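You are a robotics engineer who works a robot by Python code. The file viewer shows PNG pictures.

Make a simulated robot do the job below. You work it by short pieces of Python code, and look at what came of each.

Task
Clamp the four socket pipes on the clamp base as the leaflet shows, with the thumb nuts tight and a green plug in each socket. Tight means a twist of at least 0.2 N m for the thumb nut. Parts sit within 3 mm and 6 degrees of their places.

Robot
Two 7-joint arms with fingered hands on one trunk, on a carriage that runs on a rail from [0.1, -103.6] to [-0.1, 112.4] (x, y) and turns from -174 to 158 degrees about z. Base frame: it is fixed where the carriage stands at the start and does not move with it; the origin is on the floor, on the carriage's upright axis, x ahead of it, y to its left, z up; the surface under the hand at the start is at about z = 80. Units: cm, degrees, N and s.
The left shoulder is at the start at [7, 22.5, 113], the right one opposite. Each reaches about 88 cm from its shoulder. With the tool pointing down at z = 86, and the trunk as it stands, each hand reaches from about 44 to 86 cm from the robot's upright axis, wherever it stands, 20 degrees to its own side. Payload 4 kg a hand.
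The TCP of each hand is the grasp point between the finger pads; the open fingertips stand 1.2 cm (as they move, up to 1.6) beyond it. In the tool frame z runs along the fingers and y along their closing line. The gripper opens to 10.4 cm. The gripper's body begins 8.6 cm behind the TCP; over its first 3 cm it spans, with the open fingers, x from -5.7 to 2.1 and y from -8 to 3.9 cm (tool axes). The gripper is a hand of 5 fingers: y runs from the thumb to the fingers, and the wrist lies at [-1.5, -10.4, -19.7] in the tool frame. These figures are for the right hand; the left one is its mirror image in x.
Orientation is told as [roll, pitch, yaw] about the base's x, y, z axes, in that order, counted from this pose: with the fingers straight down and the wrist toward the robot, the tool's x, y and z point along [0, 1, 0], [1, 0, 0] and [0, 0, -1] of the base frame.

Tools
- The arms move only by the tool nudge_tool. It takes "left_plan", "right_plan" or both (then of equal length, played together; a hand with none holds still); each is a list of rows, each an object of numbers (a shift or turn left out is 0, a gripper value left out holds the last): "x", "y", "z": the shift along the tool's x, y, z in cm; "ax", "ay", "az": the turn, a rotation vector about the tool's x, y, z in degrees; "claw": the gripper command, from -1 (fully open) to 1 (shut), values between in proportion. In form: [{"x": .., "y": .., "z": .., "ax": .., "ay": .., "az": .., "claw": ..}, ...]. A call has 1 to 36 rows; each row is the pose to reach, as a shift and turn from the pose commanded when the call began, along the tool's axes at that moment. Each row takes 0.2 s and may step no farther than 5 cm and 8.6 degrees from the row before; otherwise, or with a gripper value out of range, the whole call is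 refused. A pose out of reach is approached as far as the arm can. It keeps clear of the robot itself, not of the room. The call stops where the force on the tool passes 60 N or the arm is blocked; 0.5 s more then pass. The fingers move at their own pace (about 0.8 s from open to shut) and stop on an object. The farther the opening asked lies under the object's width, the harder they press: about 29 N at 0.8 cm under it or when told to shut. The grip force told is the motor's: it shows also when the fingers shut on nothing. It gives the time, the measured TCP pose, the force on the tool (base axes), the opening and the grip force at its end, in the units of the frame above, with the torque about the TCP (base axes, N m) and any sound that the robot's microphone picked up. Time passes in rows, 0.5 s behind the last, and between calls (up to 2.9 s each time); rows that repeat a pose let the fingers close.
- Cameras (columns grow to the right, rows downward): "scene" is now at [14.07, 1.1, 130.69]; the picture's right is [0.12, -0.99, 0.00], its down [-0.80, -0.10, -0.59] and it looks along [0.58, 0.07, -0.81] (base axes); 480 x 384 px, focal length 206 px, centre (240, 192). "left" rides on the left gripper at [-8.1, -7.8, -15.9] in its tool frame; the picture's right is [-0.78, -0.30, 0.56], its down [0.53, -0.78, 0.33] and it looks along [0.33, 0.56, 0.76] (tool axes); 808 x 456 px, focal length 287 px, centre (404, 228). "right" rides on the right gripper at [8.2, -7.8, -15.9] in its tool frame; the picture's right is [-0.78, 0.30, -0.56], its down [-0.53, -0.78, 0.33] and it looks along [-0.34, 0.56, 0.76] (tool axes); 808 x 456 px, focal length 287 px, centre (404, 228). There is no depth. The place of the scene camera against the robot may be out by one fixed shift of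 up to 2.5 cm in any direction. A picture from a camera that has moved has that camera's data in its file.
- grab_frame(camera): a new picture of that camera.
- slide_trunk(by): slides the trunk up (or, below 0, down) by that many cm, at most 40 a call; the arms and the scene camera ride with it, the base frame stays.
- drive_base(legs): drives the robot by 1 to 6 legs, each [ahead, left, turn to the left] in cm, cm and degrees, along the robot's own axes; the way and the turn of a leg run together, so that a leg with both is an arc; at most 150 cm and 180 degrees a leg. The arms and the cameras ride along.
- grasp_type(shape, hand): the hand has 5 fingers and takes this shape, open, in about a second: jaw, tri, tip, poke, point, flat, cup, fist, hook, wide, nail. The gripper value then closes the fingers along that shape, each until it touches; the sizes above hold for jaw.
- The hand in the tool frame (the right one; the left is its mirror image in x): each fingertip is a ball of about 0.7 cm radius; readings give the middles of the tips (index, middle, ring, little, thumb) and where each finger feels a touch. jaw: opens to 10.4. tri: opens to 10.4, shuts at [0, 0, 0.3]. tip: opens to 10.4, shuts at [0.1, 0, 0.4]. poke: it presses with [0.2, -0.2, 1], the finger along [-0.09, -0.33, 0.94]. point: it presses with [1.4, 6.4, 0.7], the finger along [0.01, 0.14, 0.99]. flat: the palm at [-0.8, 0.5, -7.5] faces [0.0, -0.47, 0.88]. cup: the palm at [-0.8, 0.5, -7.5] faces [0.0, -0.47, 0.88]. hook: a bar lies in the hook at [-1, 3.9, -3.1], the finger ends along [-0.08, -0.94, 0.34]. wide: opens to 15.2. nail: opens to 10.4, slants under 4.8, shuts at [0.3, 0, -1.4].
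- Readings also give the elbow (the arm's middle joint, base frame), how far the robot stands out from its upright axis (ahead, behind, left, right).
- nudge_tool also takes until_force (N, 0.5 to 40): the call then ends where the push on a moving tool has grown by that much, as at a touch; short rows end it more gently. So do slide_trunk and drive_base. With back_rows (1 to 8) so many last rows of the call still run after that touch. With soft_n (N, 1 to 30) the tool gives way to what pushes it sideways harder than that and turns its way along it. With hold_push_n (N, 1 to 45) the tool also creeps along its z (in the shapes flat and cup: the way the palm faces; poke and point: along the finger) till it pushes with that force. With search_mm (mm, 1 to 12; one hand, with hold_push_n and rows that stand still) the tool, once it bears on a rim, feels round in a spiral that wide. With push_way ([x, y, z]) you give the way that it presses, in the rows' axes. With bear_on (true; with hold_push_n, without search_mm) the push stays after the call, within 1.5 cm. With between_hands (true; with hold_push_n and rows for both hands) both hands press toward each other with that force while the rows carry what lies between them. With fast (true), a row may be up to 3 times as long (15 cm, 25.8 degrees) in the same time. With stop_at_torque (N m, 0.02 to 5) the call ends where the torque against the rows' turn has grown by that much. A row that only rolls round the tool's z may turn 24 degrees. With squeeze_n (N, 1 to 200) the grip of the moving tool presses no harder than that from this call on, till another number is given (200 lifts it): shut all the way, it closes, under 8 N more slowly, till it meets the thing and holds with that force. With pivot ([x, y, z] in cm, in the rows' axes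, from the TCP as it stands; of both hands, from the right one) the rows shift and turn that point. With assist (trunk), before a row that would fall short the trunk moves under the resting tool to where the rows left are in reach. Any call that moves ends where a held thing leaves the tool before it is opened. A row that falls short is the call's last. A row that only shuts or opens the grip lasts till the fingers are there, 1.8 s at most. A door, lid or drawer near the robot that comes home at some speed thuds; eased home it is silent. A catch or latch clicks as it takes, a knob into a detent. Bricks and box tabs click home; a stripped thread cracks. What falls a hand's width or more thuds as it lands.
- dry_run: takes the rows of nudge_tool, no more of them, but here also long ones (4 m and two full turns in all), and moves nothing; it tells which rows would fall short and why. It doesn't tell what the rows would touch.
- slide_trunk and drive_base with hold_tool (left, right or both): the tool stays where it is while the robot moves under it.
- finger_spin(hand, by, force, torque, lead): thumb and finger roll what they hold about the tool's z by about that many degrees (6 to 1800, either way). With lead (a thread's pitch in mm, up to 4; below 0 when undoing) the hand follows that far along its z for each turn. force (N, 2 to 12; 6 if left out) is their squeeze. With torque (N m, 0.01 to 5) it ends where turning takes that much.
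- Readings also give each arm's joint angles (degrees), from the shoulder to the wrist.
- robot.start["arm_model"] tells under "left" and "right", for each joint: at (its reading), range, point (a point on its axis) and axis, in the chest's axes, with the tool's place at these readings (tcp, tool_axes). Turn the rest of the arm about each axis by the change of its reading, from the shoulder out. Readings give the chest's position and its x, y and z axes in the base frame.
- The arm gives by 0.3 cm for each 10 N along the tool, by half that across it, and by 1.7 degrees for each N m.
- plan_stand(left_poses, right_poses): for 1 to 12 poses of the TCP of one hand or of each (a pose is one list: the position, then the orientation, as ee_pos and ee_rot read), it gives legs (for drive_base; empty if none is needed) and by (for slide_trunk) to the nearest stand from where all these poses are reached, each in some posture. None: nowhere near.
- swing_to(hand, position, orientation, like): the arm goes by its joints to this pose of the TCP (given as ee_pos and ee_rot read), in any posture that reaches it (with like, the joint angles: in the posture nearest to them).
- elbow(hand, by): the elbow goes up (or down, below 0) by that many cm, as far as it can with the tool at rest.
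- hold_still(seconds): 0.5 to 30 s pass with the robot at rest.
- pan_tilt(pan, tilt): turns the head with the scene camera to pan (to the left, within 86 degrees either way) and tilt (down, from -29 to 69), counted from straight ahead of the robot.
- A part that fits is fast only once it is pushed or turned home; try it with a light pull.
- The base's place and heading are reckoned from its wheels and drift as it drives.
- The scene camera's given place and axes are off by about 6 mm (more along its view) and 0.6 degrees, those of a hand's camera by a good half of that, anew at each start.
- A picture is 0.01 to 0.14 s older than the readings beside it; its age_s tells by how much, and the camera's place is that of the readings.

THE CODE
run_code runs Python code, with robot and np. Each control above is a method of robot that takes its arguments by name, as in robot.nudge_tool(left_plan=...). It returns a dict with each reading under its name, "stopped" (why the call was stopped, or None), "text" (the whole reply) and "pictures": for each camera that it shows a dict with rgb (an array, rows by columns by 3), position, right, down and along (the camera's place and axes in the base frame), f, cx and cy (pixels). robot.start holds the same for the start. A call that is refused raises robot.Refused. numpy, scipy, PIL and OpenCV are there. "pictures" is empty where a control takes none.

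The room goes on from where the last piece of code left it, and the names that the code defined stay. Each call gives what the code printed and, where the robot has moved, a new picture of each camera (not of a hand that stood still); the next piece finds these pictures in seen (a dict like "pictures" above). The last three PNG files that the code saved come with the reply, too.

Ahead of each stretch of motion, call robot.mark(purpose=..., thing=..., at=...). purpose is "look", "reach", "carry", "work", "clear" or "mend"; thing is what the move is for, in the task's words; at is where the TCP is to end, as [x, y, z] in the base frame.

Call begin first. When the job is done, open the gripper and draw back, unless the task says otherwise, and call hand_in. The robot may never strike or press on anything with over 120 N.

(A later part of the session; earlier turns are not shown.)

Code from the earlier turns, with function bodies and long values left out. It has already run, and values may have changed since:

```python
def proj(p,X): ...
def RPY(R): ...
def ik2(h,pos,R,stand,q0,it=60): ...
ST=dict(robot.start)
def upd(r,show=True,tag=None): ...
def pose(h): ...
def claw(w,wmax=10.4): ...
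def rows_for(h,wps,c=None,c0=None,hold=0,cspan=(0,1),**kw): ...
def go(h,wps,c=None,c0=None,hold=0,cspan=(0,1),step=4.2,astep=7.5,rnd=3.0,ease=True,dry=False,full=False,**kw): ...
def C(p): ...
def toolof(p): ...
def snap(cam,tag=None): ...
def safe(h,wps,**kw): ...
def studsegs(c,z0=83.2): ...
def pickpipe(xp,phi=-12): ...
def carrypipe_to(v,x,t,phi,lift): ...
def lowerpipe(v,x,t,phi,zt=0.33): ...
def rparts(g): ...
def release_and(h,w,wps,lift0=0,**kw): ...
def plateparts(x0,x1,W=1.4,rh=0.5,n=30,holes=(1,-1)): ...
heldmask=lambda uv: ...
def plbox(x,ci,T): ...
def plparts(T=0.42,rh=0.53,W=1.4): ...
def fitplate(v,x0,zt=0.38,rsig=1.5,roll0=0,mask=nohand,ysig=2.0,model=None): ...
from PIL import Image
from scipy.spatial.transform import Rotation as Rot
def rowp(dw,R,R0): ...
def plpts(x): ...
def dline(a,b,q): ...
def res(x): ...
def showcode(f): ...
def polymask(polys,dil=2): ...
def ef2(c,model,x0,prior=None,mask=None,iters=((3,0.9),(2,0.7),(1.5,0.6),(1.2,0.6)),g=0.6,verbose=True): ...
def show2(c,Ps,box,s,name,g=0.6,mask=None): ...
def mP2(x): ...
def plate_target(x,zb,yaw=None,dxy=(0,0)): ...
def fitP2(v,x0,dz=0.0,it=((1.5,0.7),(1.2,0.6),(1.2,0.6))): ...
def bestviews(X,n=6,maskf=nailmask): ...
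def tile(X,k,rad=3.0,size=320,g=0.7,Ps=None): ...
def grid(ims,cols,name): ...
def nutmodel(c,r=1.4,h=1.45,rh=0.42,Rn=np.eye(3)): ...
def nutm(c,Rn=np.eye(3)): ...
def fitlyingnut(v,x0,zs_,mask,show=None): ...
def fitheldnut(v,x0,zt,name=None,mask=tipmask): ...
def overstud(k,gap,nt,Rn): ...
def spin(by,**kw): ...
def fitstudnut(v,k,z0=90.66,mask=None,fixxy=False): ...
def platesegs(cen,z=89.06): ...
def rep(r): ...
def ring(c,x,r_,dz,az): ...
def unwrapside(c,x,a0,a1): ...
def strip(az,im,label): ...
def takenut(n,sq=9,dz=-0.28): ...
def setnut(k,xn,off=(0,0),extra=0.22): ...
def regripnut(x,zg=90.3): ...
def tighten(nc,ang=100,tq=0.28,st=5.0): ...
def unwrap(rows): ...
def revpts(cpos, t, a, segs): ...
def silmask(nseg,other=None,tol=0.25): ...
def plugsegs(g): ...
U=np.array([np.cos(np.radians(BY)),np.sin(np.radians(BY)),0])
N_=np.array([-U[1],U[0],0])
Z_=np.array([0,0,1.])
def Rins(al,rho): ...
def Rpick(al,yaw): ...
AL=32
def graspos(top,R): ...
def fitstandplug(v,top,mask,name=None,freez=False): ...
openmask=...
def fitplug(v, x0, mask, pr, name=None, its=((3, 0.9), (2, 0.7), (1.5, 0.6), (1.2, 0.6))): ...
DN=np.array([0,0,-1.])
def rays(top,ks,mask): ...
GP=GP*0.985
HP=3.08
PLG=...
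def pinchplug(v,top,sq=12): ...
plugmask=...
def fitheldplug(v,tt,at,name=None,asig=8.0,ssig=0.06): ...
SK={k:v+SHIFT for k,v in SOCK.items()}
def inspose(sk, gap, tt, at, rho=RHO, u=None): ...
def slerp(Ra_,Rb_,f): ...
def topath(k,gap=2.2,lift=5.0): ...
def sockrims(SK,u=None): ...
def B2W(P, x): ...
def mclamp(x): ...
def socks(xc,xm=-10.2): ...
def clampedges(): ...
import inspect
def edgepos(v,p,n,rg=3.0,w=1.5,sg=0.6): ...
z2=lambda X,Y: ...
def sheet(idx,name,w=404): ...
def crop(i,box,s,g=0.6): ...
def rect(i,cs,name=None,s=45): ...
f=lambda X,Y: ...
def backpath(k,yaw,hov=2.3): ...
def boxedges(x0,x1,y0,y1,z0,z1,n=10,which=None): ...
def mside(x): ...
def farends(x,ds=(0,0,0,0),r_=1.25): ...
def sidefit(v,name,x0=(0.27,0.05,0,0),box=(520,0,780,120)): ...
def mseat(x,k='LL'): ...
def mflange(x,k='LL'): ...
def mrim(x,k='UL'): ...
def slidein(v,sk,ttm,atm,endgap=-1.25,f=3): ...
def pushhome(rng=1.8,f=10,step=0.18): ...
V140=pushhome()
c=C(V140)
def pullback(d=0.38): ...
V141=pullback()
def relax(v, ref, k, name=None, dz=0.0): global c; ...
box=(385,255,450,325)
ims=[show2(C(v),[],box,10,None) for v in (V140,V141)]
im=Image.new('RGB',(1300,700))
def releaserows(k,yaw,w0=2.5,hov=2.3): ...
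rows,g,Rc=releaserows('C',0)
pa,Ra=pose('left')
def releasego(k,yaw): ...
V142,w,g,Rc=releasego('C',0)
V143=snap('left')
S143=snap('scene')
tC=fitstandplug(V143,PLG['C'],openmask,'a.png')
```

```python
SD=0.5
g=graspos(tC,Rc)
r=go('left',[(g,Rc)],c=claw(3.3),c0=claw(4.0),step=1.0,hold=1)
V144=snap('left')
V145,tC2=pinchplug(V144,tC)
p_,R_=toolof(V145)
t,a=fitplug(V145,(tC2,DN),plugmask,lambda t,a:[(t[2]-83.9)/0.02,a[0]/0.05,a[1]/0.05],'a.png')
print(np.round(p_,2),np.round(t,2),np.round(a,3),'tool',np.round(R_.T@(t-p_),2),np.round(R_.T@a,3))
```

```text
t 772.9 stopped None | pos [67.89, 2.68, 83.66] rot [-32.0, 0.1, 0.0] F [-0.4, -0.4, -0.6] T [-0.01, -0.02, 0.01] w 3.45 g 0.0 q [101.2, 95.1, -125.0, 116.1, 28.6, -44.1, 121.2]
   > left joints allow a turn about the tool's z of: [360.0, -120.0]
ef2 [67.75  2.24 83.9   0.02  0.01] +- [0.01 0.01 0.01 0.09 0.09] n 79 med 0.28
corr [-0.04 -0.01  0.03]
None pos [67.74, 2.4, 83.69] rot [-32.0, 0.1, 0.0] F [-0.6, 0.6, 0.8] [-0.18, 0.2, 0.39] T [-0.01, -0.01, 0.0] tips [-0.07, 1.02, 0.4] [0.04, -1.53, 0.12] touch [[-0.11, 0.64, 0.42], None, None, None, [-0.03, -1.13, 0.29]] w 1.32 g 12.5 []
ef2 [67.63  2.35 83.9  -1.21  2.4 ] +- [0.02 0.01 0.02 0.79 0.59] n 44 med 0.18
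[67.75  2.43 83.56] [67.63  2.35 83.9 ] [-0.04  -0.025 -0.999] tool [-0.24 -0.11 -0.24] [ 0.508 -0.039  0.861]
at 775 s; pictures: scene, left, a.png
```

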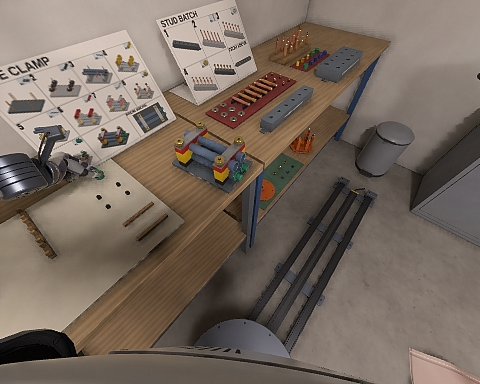

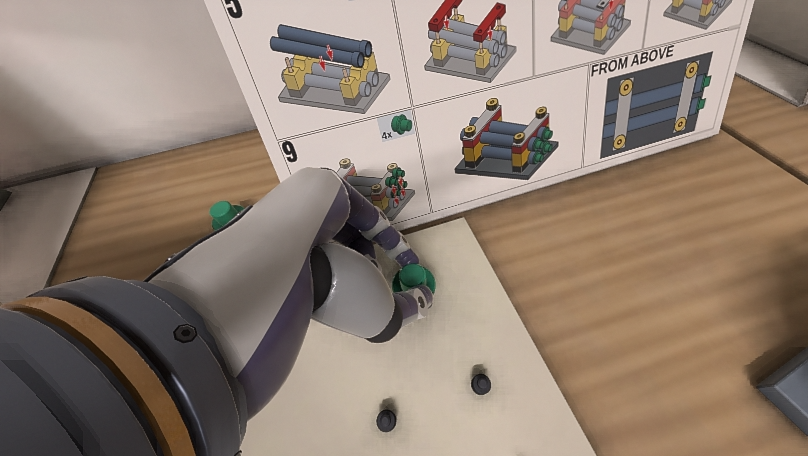

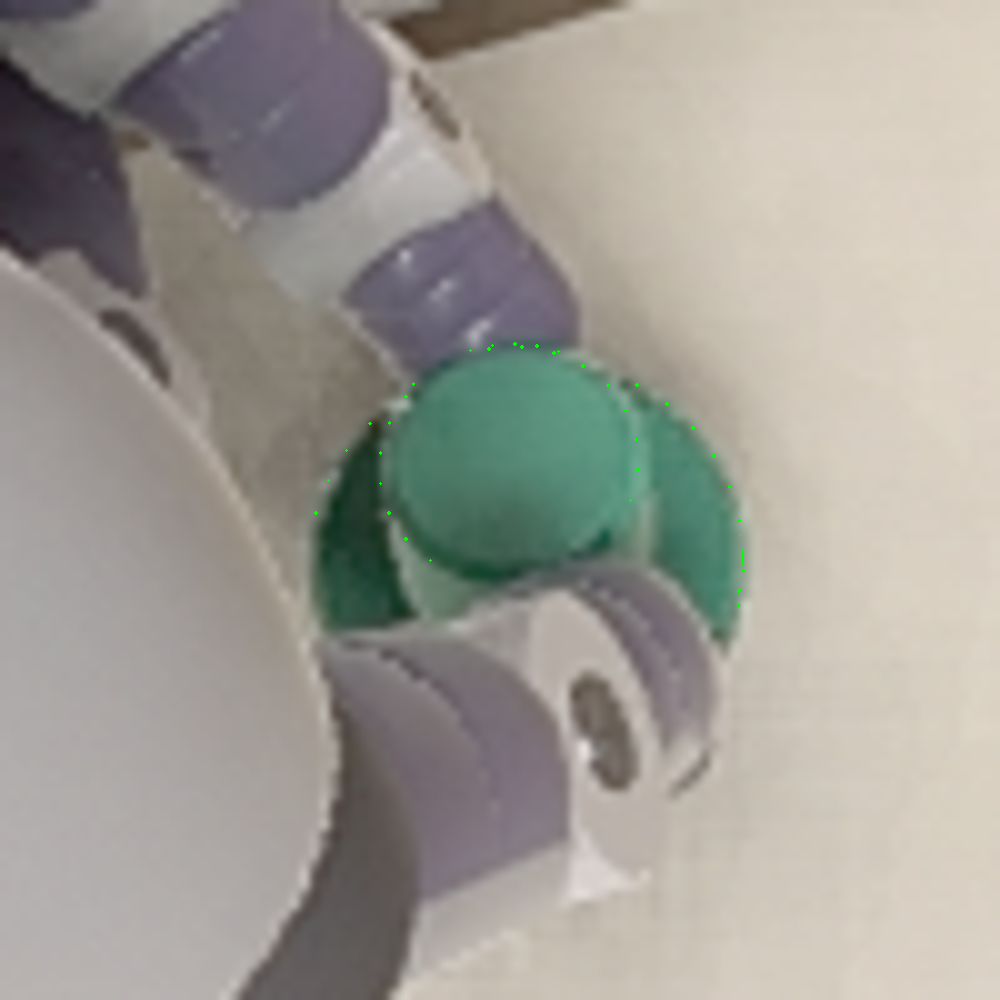

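```python
tt=np.array([-0.2,-0.07,-0.16]); at=np.array([0.515,-0.03,0.857]); at/=np.linalg.norm(at)
SK0={k:v.copy() for k,v in SK.items()}
for k in SK: SK[k]=SK0[k]+0.04*N_; SK[k][2]=83.23 if k[0]=='L' else 86.82
w=topath('UL',gap=1.6,lift=4.5)
w[1]=(np.array([56.0,-2.0,94.0]),w[1][1]); w[2]=(np.array([33.5,-12.0,93.0]),w[2][1])
for p,R in w: print(np.round(p,1),np.round(RPY(R),1))
safe('left',w)
robot.mark(purpose='carry',thing='green plug',at=list(inspose(SK['UL'],-1.35,tt,at)[0]))
r=go('left',w,hold=1); rep(r)
V146=snap('left'); c=C(V146); p_,R_=toolof(V146)
t,a,tt2,at2=fitheldplug(V146,tt,at,None)
tip=p_+R_@(tt+HP*at); e=SK['UL']-tip; print('gap',e@U,'lat',e@N_,e[2])
tip=p_+R_@(tt2+HP*at2); e=SK['UL']-tip; print('gap',e@U,'lat',e@N_,e[2])
box=(340,190,510,350)
show2(c,[],box,6,'a.png')
show2(c,[sockrims(SK),mflange([0,0],'LL')[0],mflange([0,0],'LR')[0],revpts(c['position'],p_+R_@tt,R_@at,plugsegs(GP))[0]],box,6,'b.png')
```

```text
[67.7  2.4 88.1] [-32.    0.1   0.2]
[56. -2. 94.] [ -3.4  -9.7 -26.6]
[ 33.5 -12.   93. ] [ 43.9   5.6 -70.6]
[ 28.9 -22.8  88.4] [ 57.7  19.2 -82.7]
[ 30.7 -24.   86.9] [ 58.4  20.  -83.3]
t 779.8 stopped None | pos [30.86, -24.04, 86.96] rot [58.4, 19.6, -83.3] F [0.1, -0.6, 0.4] T [-0.01, -0.01, 0.01] w 1.32 g 12.0 q [99.0, -1.9, -118.4, 98.2, 56.3, -98.0, 48.5]
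   > left_touch: [[-0.08, 0.7, 0.42], -, -, -, [-0.02, -1.15, 0.3]]
   > left joints allow a turn about the tool's z of: [120.0, -50.0]
None pos [30.86, -24.04, 86.96] rot [58.4, 19.6, -83.3] F [0.1, -0.6, 0.4] None T [-0.01, -0.01, 0.01] tips [-0.07, 1.02, 0.4] [0.04, -1.53, 0.12] touch [[-0.08, 0.7, 0.42], None, None, None, [-0.02, -1.15, 0.3]] w 1.32 g 12.0 []
ef2 [ 30.55 -23.69  87.11  -2.8    2.69] +- [0.05 0.02 0.02 0.87 1.04] n 45 med 0.48
  top in tool [-0.21 -0.13 -0.17] axis [ 0.456 -0.027  0.89 ] alpha 27.1 beta -1.5
gap 1.4363621564856146 lat -0.16337483316012702 -0.27810526676174163
gap 1.4544250403704977 lat -0.286314044949492 -0.09252101552135628
at 780 s; pictures: scene, left, a.png, b.png
```

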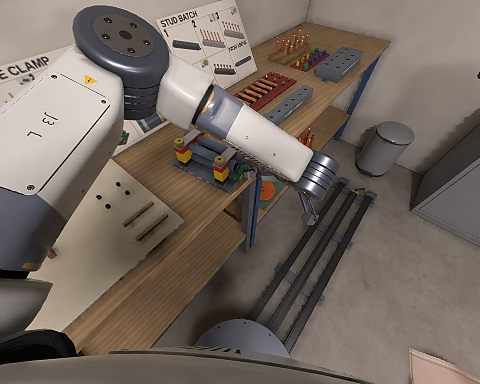

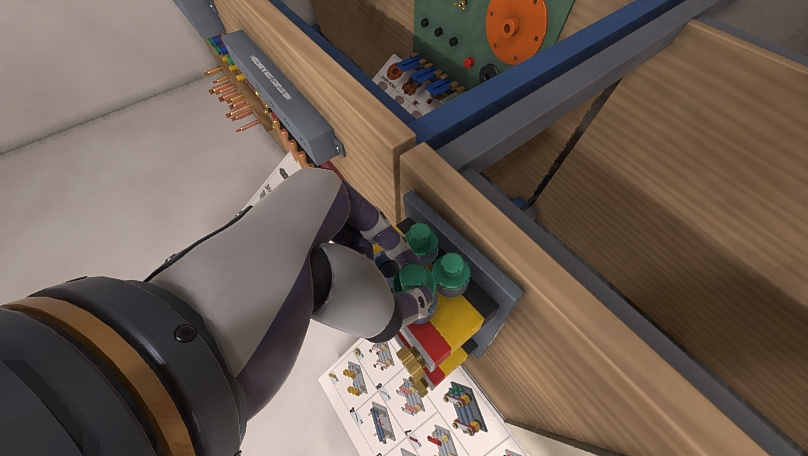

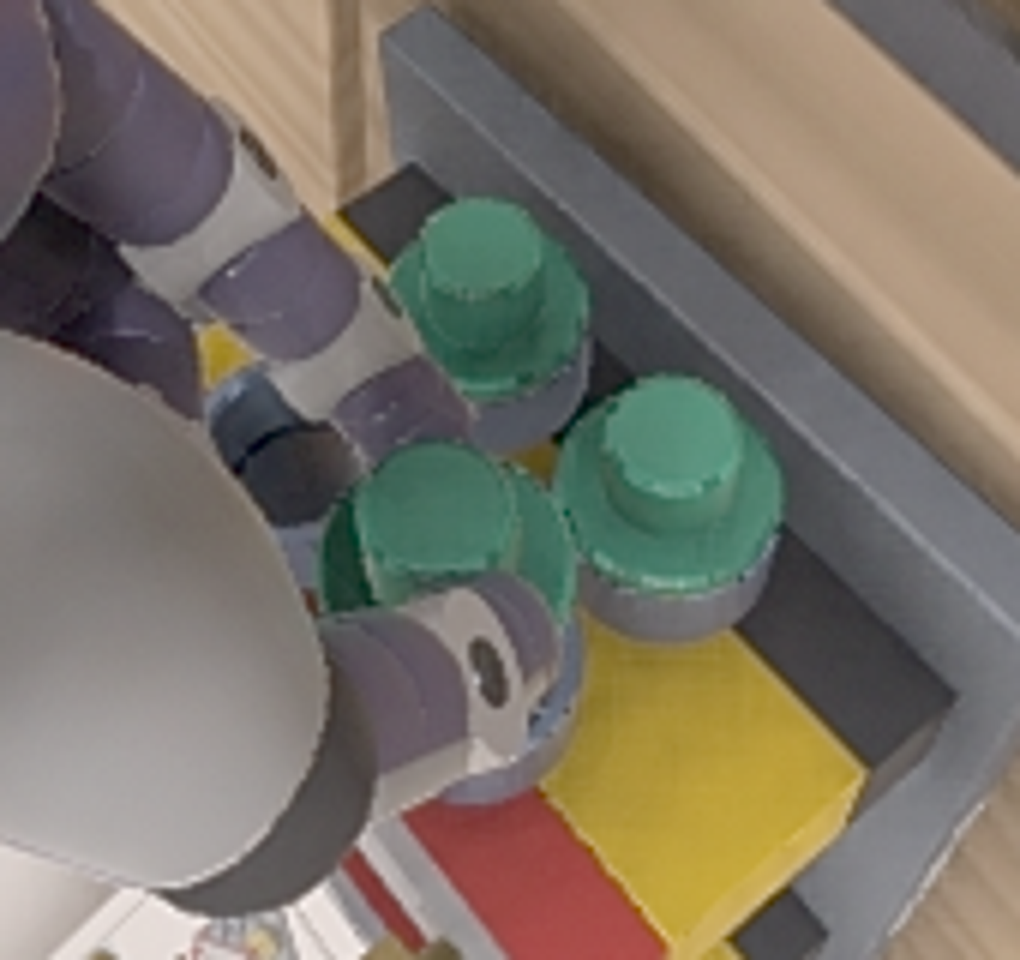

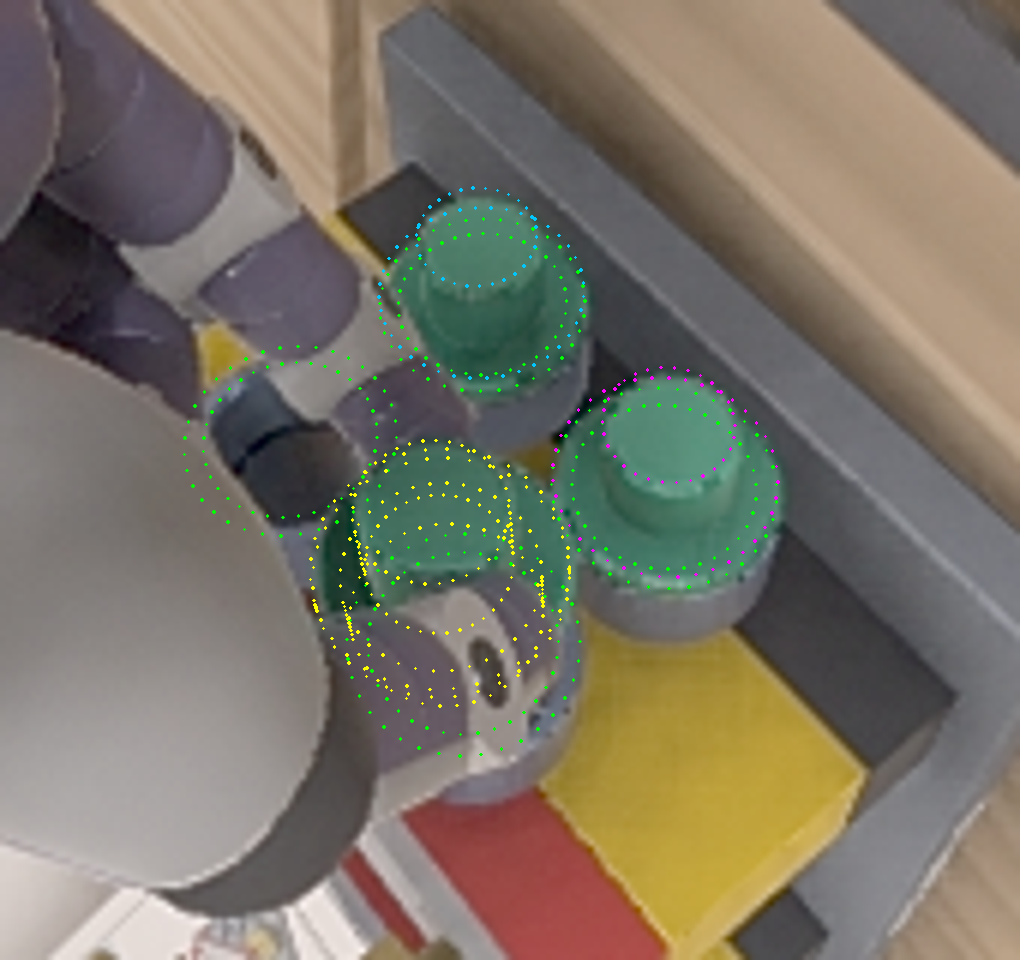

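```python
c=C(V146)
def m2p(x):
    a_=mflange(x[:2],'LL'); b_=mflange(x[:2],'LR')
    return np.r_[a_[0],b_[0]]+x[2]*U,np.r_[a_[1],b_[1]]
x=ef2(c,m2p,[0.1,0.05,0],lambda x:[x[2]/0.05])
t,a,tt2,at2=fitheldplug(V146,tt,np.array([0.47,-0.03,0.882]),'b.png')
sk=SK['UL']+x[0]*N_+x[1]*Z_+x[2]*U
for nm,q in (('top',t),('flange',t+1.6*a),('tip',t+HP*a)):
    e=sk-q; print(nm,np.round([e@U,e@N_,e[2]],2))
print(np.degrees([a@N_,a[2]]))
show2(c,[m2p(x)[0],mrim(x,'UL')[0]+x[2]*U,mrim(x,'UR')[0]+x[2]*U],(360,210,490,340),8,'a.png')
```

```text
ef2 [ 0.18  0.09 -0.03] +- [0.02 0.02 0.04] n 110 med 0.41
ef2 [ 30.54 -23.69  87.1   -0.62   0.07] +- [0.05 0.02 0.02 0.88 0.96] n 45 med 0.42
  top in tool [-0.22 -0.13 -0.17] axis [ 0.462 -0.036  0.886] alpha 27.5 beta -2.1
top [ 4.5  -0.06 -0.19]
flange [ 2.91 -0.09 -0.11]
tip [ 1.43 -0.13 -0.03]
[ 1.36166814 -3.03502884]
at 780 s; pictures: b.png, a.png
```

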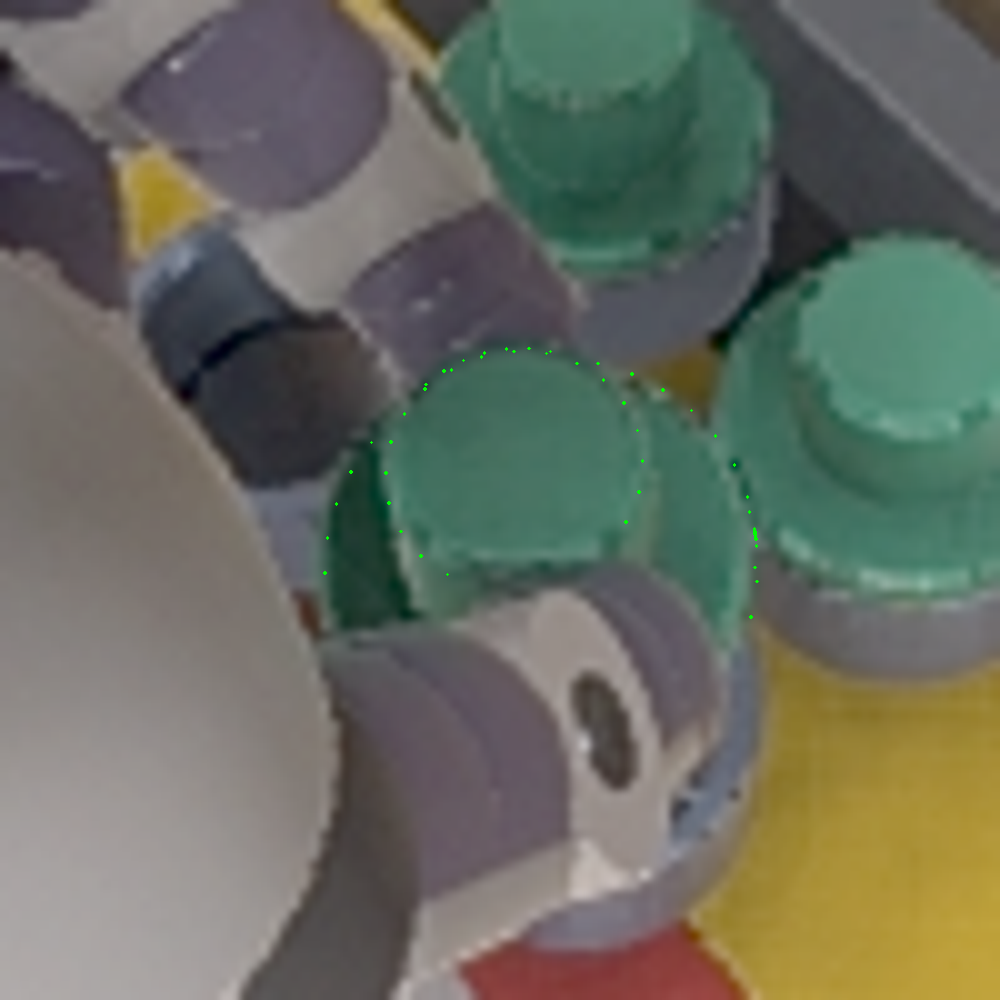

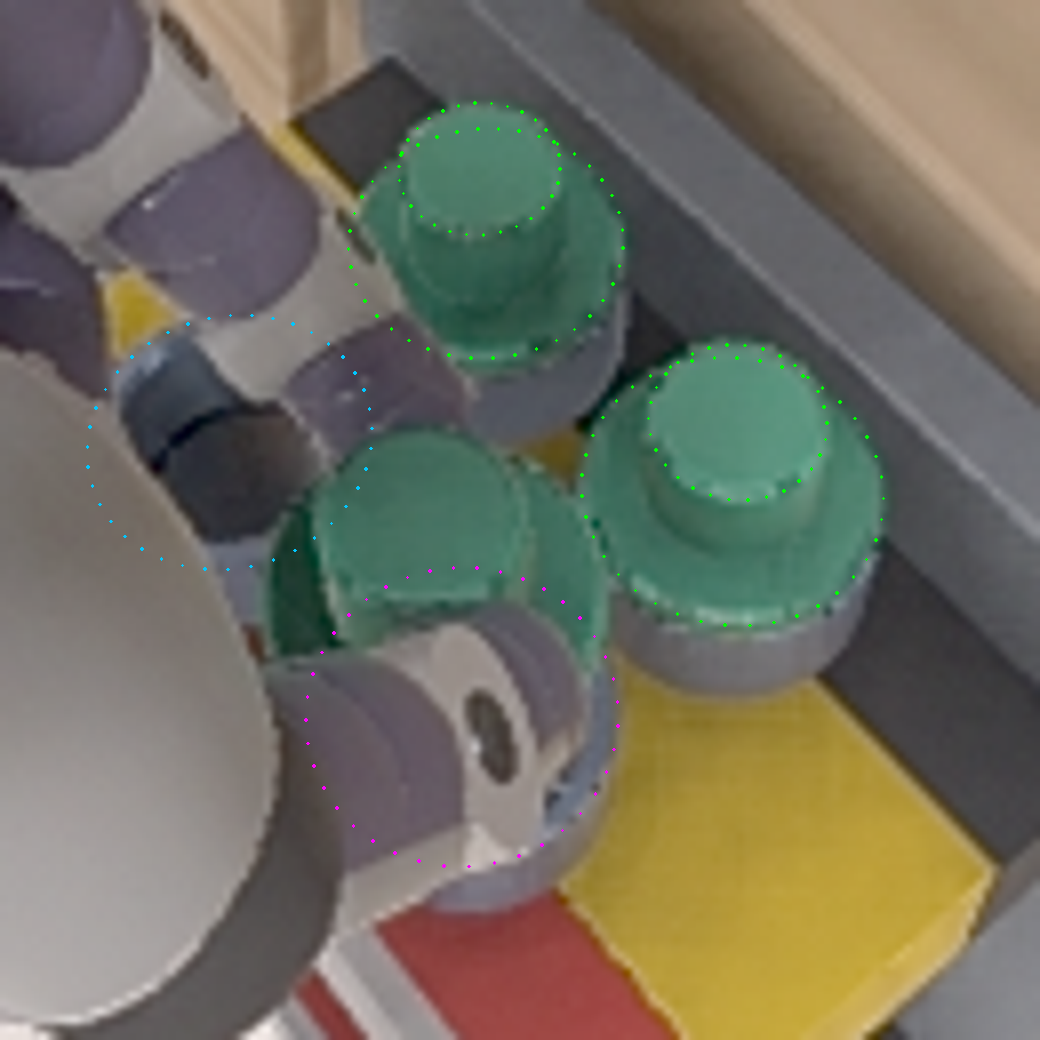

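```python
def slidein2(v,sk,ttm,atm,endgap=-1.1,f=3):
    p_,R_=toolof(v); pa,Ra=pose('left')
    b=R_@atm; ax=np.cross(b,U); dR=Rot.from_rotvec(ax).as_matrix(); Rn=dR@R_
    tip=p_+R_@(ttm+HP*atm); g0=(sk-tip)@U
    print('gap',g0,'rot',np.degrees(np.linalg.norm(ax)))
    gs=[0.4+0.6*(g0-0.4),0.4+0.25*(g0-0.4)]+list(np.linspace(0.4,endgap,6))
    rows=[]
    for i,g_ in enumerate(gs):
        s_=min(1,(i+1)/2); R=slerp(R_,Rn,s_); tp=(1-s_)*(tip+(g0-g_)*U)+s_*(sk-g_*U)
        rows.append(rowp(tp-R@(ttm+HP*atm)-p_,R,R_))
    r=robot.nudge_tool(left_plan=rows,until_force=f); upd(r,False); rep(r)
    v2=snap('left'); p1,R1=pose('left'); e=sk-(p1+R1@(ttm+HP*atm)); print('now gap',e@U,'lat',e@N_,e[2])
    return v2
ttm=np.array([-0.22,-0.12,-0.17]); atm=np.array([0.478,-0.034,0.878]); atm/=np.linalg.norm(atm)
V147=slidein2(V146,sk,ttm,atm)
def check(v,k,tt_,at_,name='a.png'):
    global c
    c=C(v); x=ef2(c,m2p,[0.1,0.05,0],lambda x:[x[2]/0.05])
    t,a,t3,a3=fitheldplug(v,tt_,at_,None)
    sk=SK[k]+x[0]*N_+x[1]*Z_+x[2]*U
    for nm,q in (('top',t),('flange',t+1.6*a),('tip',t+HP*a)):
        e=sk-q; print(nm,np.round([e@U,e@N_,e[2]],2))
    print(np.degrees([a@N_,a[2]]))
    uv=proj(c,sk[None])[0]; box=(int(uv[0])-50,int(uv[1])-80,int(uv[0])+80,int(uv[1])+50)
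    show2(c,[m2p(x)[0],mflange(x,k)[0]+x[2]*U],box,8,name)
    return t3,a3,sk
tt3,at3,sk=check(V147,'UL',ttm,atm)
```

```text
gap 1.4268600988550186 rot 2.2981823271773303
stopped in row 8 (left hand): the force on the tool changed by as much as was asked; the commanded pose now lies on the row's line, as far along as the tool got pos [32.9, -23.67, 86.73] rot [60.2, 19.9, -83.7] F [-0.8, -0.7, -0.2] None T [0.0, 0.06, -0.01] tips [-0.07, 1.02, 0.4] [-0.24, -1.58, 0.23] touch [[-0.07, 0.62, 0.46], None, None, None, [-0.14, -1.22, 0.38]] w 1.32 g 11.7 []
now gap -0.787782153725975 lat 0.08449938426777522 0.09396446450041651
ef2 [ 0.07 -0.02 -0.03] +- [0.02 0.02 0.03] n 104 med 0.38
ef2 [ 32.75 -23.5   86.78   0.81   0.07] +- [0.05 0.02 0.02 0.75 0.84] n 47 med 0.51
  top in tool [-0.27 -0.11 -0.14] axis [ 0.487 -0.024  0.873] alpha 29.1 beta -1.4
top [ 2.3  -0.03  0.03]
flange [ 0.7  -0.01  0.03]
tip [-0.78  0.    0.03]
[-0.54702233 -0.07640444]
at 782 s; pictures: scene, left, a.png
```

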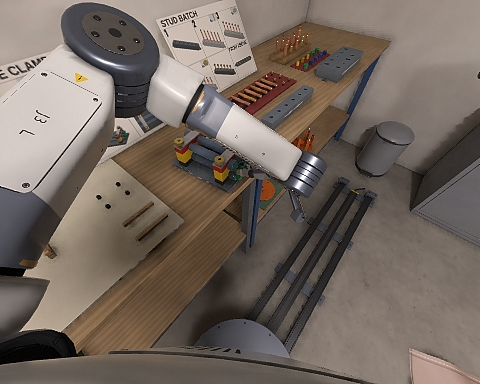

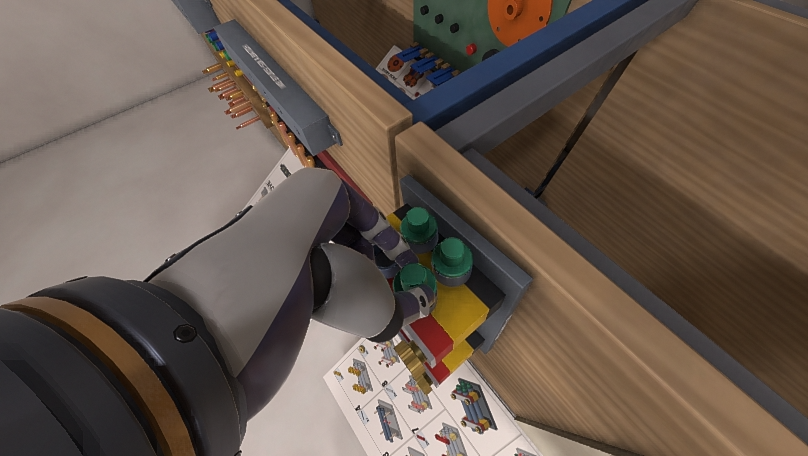

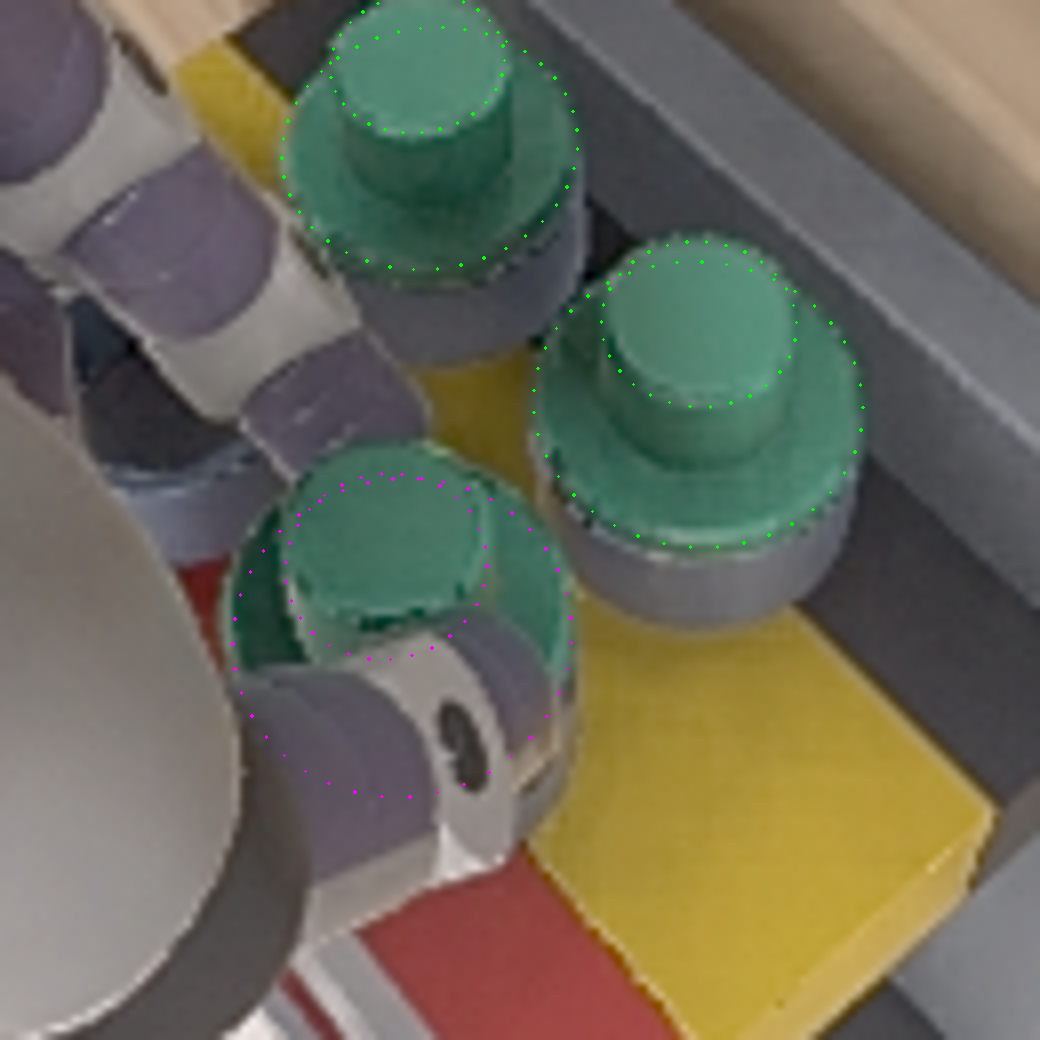

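```python
V148=pushhome()
tt3,at3,sk=check(V148,'UL',tt3,at3)
def relax2(v,k,name=None):
    global c
    c=C(v); x=ef2(c,m2p,[0.1,0.05,0],lambda x:[x[2]/0.05],verbose=False)
    def m2(y):
        P_,T_=mflange(x,k); return P_+(y[0]+x[2])*U+y[1]*(N_*0.6-Z_*0.8),T_
    mk=lambda uv: plugmask(uv)&(np.r_[np.abs(uv[:40,0]-uv[:40,0].mean())>13,np.ones(30,bool)])
    y=ef2(c,m2,[0.15,0],mask=mk)
    if name:
        uv=proj(c,SK[k][None])[0]; box=(int(uv[0])-50,int(uv[1])-80,int(uv[0])+80,int(uv[1])+50)
        show2(c,[m2p(x)[0],m2(y)[0][mk(proj(c,m2(y)[0]))]],box,8,name)
    return x,y
print(relax2(V148,'UL','b.png'))
```

```text
stopped in row 10 (left hand): the force on the tool changed by as much as was asked; the commanded pose now lies on the row's line, as far along as the tool got pos [33.98, -23.56, 86.85] rot [60.6, 19.7, -84.0] F [-2.6, -1.3, -0.9] None T [0.02, 0.06, -0.01] tips [-0.07, 1.02, 0.4] [-0.09, -1.56, 0.18] touch [[-0.02, 0.79, 0.49], None, None, None, [-0.02, -1.16, 0.36]] w 1.31 g 12.4 ['heard: snap']
adv 0.8490455835951696 0.03746560021687853 0.09548692740756337
ef2 [ 0.11  0.02 -0.06] +- [0.02 0.02 0.04] n 114 med 0.42
ef2 [ 33.19 -23.19  86.97   0.88   1.32] +- [0.12 0.04 0.03 0.67 0.87] n 46 med 0.33
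  top in tool [-0.43 -0.31 -0.48] axis [0.484 0.004 0.875] alpha 28.9 beta 0.2
top [ 1.78 -0.22 -0.13]
flange [ 0.18 -0.15 -0.11]
tip [-1.3  -0.09 -0.1 ]
[-2.54018638 -0.52802169]
ef2 [ 0.25 -0.06] +- [0.03 0.01] n 29 med 0.44
(array([ 0.10523927,  0.0194893 , -0.05910636]), array([ 0.25222179, -0.05614736]))
at 785 s; pictures: scene, left, a.png, b.png
```

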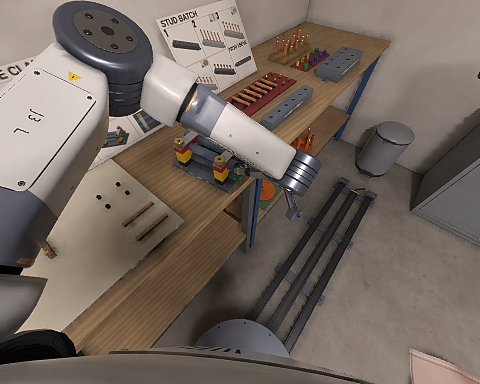

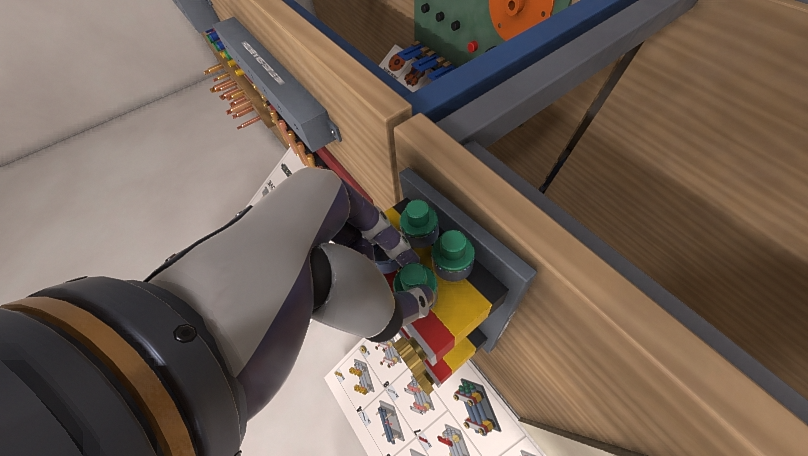

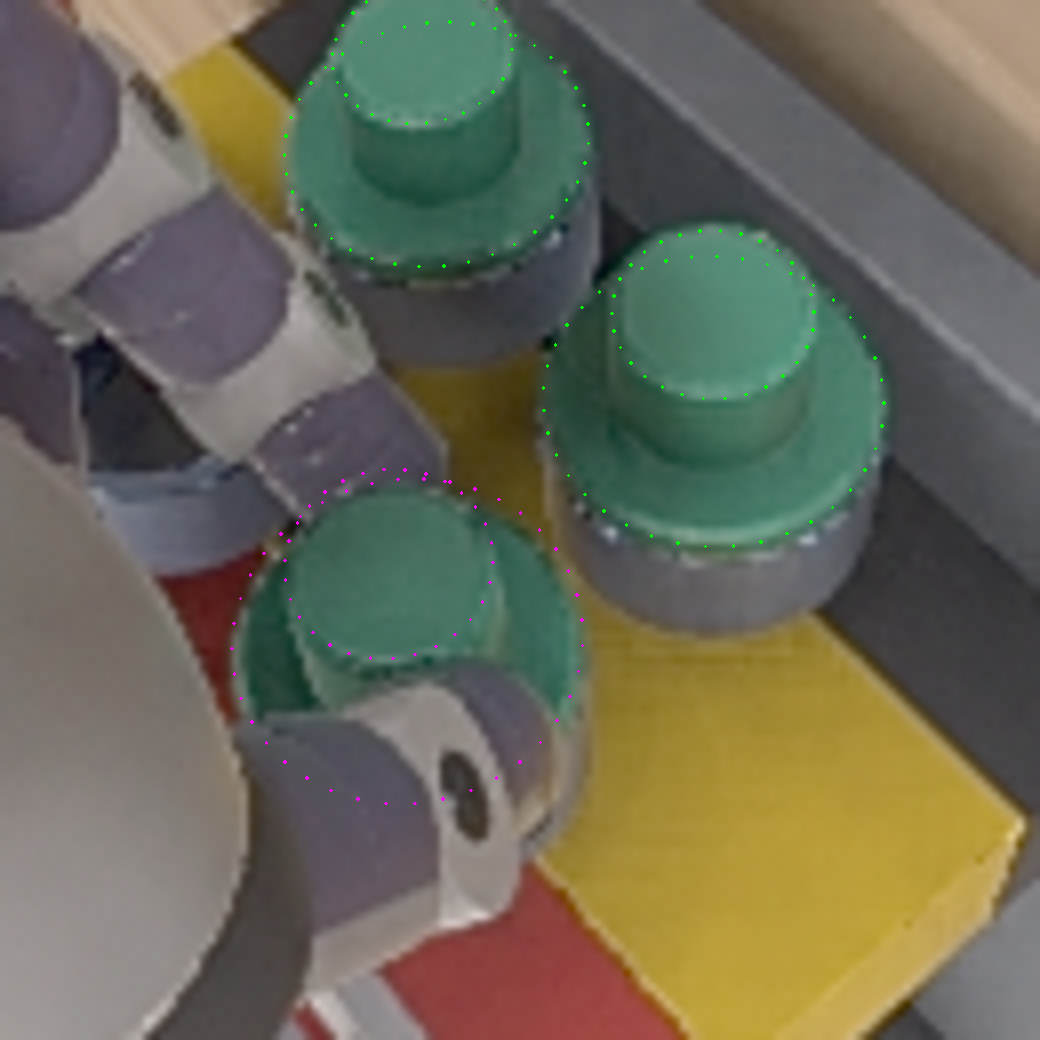

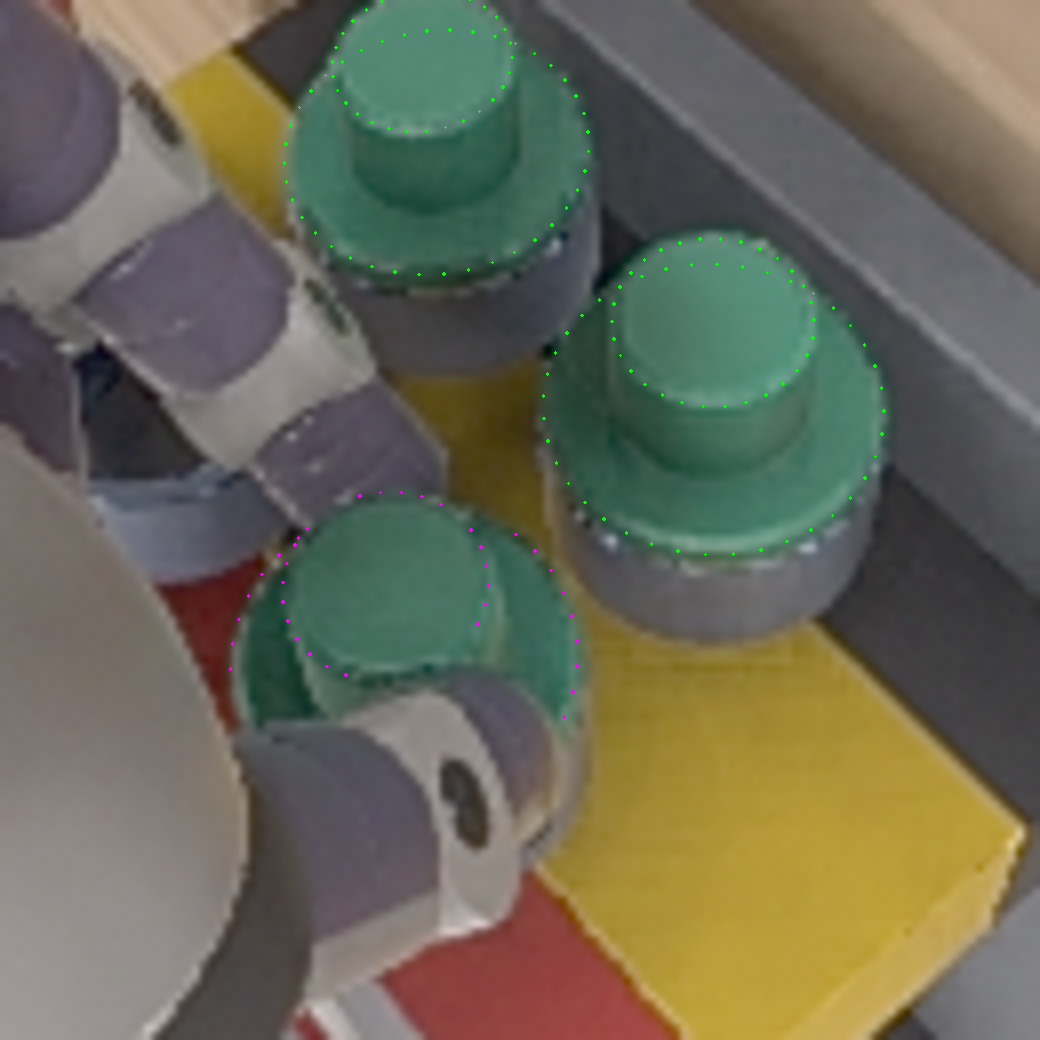

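```python
V149=pullback(0.42)
print(relax2(V149,'UL','a.png'))
box=(385,250,455,325)
ims=[show2(C(v),[],box,9,None) for v in (V148,V149)]
im=Image.new('RGB',(1260,675)); im.paste(ims[0],(0,0)); im.paste(ims[1],(630,0)); im.save('b.png')
Rd=Rpick(AL,0); g=graspos(PLG['D'],Rd); print(g)
show2(C(V145),[revpts(C(V145)['position'],PLG['D'],DN,plugsegs(GP))[0]],(150,140,330,270),6,'c.png')
```

```text
None pos [33.54, -23.6, 86.86] rot [60.5, 19.8, -83.7] F [0.7, -1.4, -0.3] [-0.25, -0.66, -0.27] T [0.01, 0.01, -0.02] tips [-0.07, 1.02, 0.4] [-0.09, -1.56, 0.18] touch [[-0.12, 0.79, 0.47], None, None, None, [-0.05, -1.04, 0.3]] w 1.27 g 12.0 []
adv -0.22099321715837267 -0.11688055615478841 -0.08219643429335122
ef2 [ 0.16 -0.06] +- [0.02 0.01] n 30 med 0.46
(array([-0.0021162 , -0.03506596, -0.07085656]), array([ 0.15693546, -0.05954106]))
[79.28       15.97787415 82.88032087]
at 786 s; pictures: scene, a.png, b.png, c.png
```

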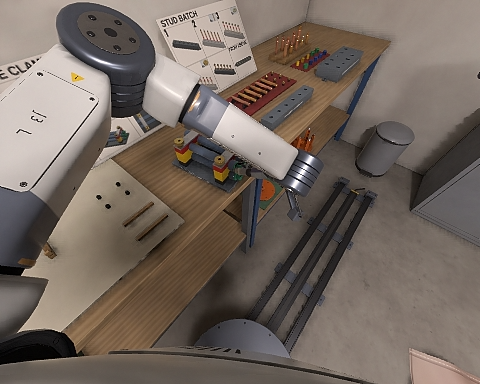

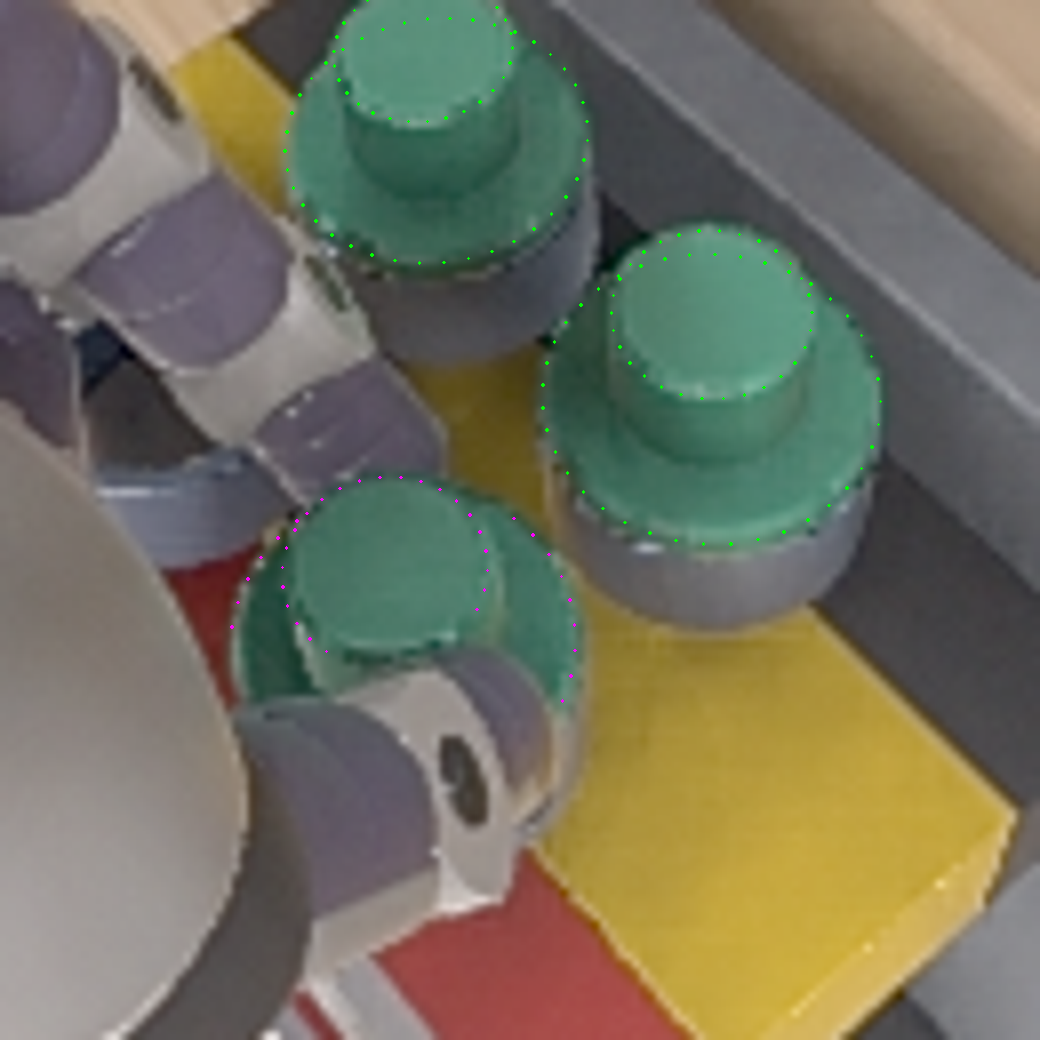

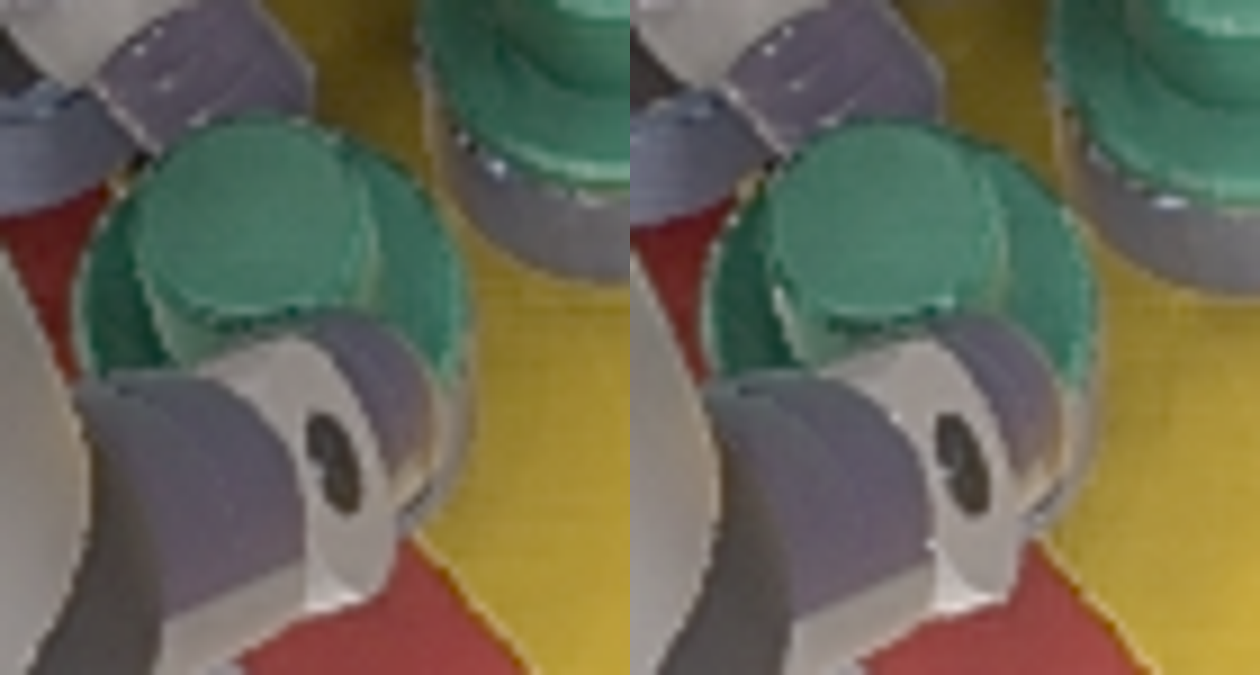

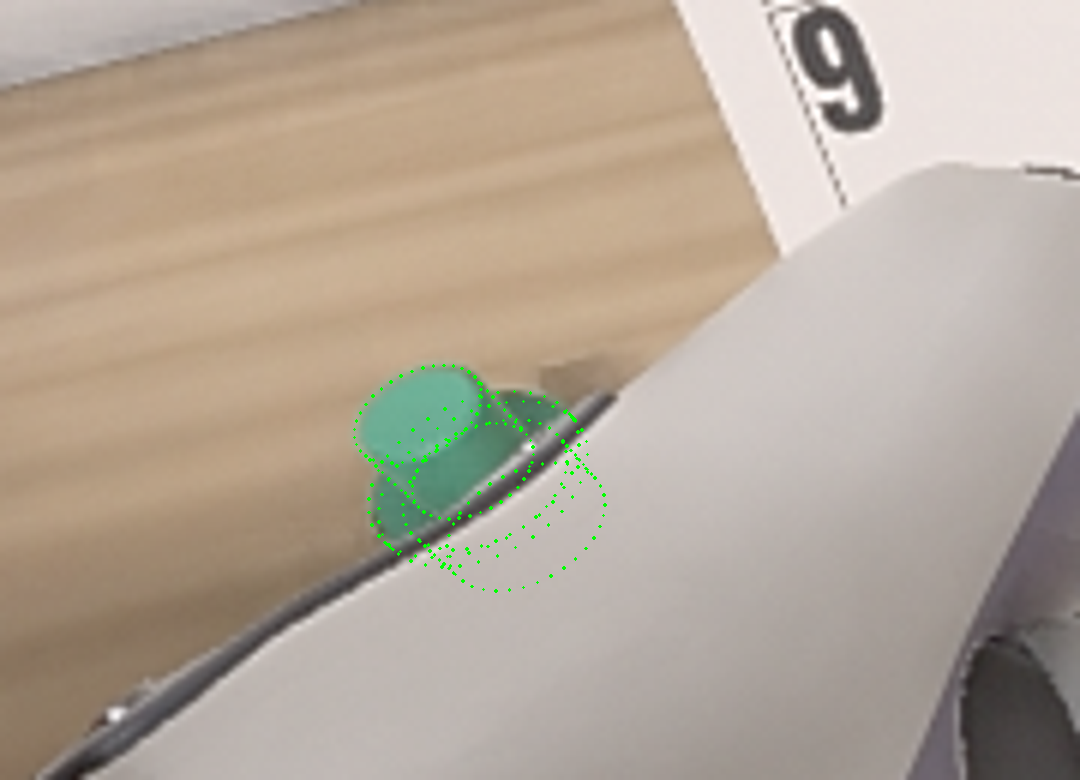

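```python
def pathD(pa,Ra):
    R=Rpick(AL,0); g=graspos(PLG['D'],R)
    return [(pa-2.2*U+[0,1.5,1.5],slerp(Ra,R,0.01)),(np.array([33.5,-11.0,93.5]),slerp(Ra,R,0.22)),(np.array([58.0,8.0,95.0]),slerp(Ra,R,0.75)),(np.array([73.0,17.0,92.0]),R),(g+[0,0,5.3],R),(g+[0,0,2.3],R)],g,R
pa,Ra=pose('left'); w,g,Rd=pathD(pa-2.2*U,Ra)
r=go('left',[(pa-2.2*U,Ra)]+w+[(g,Rd)],dry=True)
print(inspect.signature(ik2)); print(ST['robot x, y, heading'],ST['chest position'])
```

```text
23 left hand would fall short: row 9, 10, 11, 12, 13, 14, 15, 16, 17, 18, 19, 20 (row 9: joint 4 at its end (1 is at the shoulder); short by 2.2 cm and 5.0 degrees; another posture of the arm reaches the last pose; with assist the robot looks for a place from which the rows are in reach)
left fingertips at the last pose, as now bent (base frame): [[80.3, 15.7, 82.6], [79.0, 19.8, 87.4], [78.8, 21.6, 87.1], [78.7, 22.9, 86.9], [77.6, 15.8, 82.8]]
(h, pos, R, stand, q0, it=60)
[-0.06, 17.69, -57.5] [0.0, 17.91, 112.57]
at 786 s; pictures: scene
```

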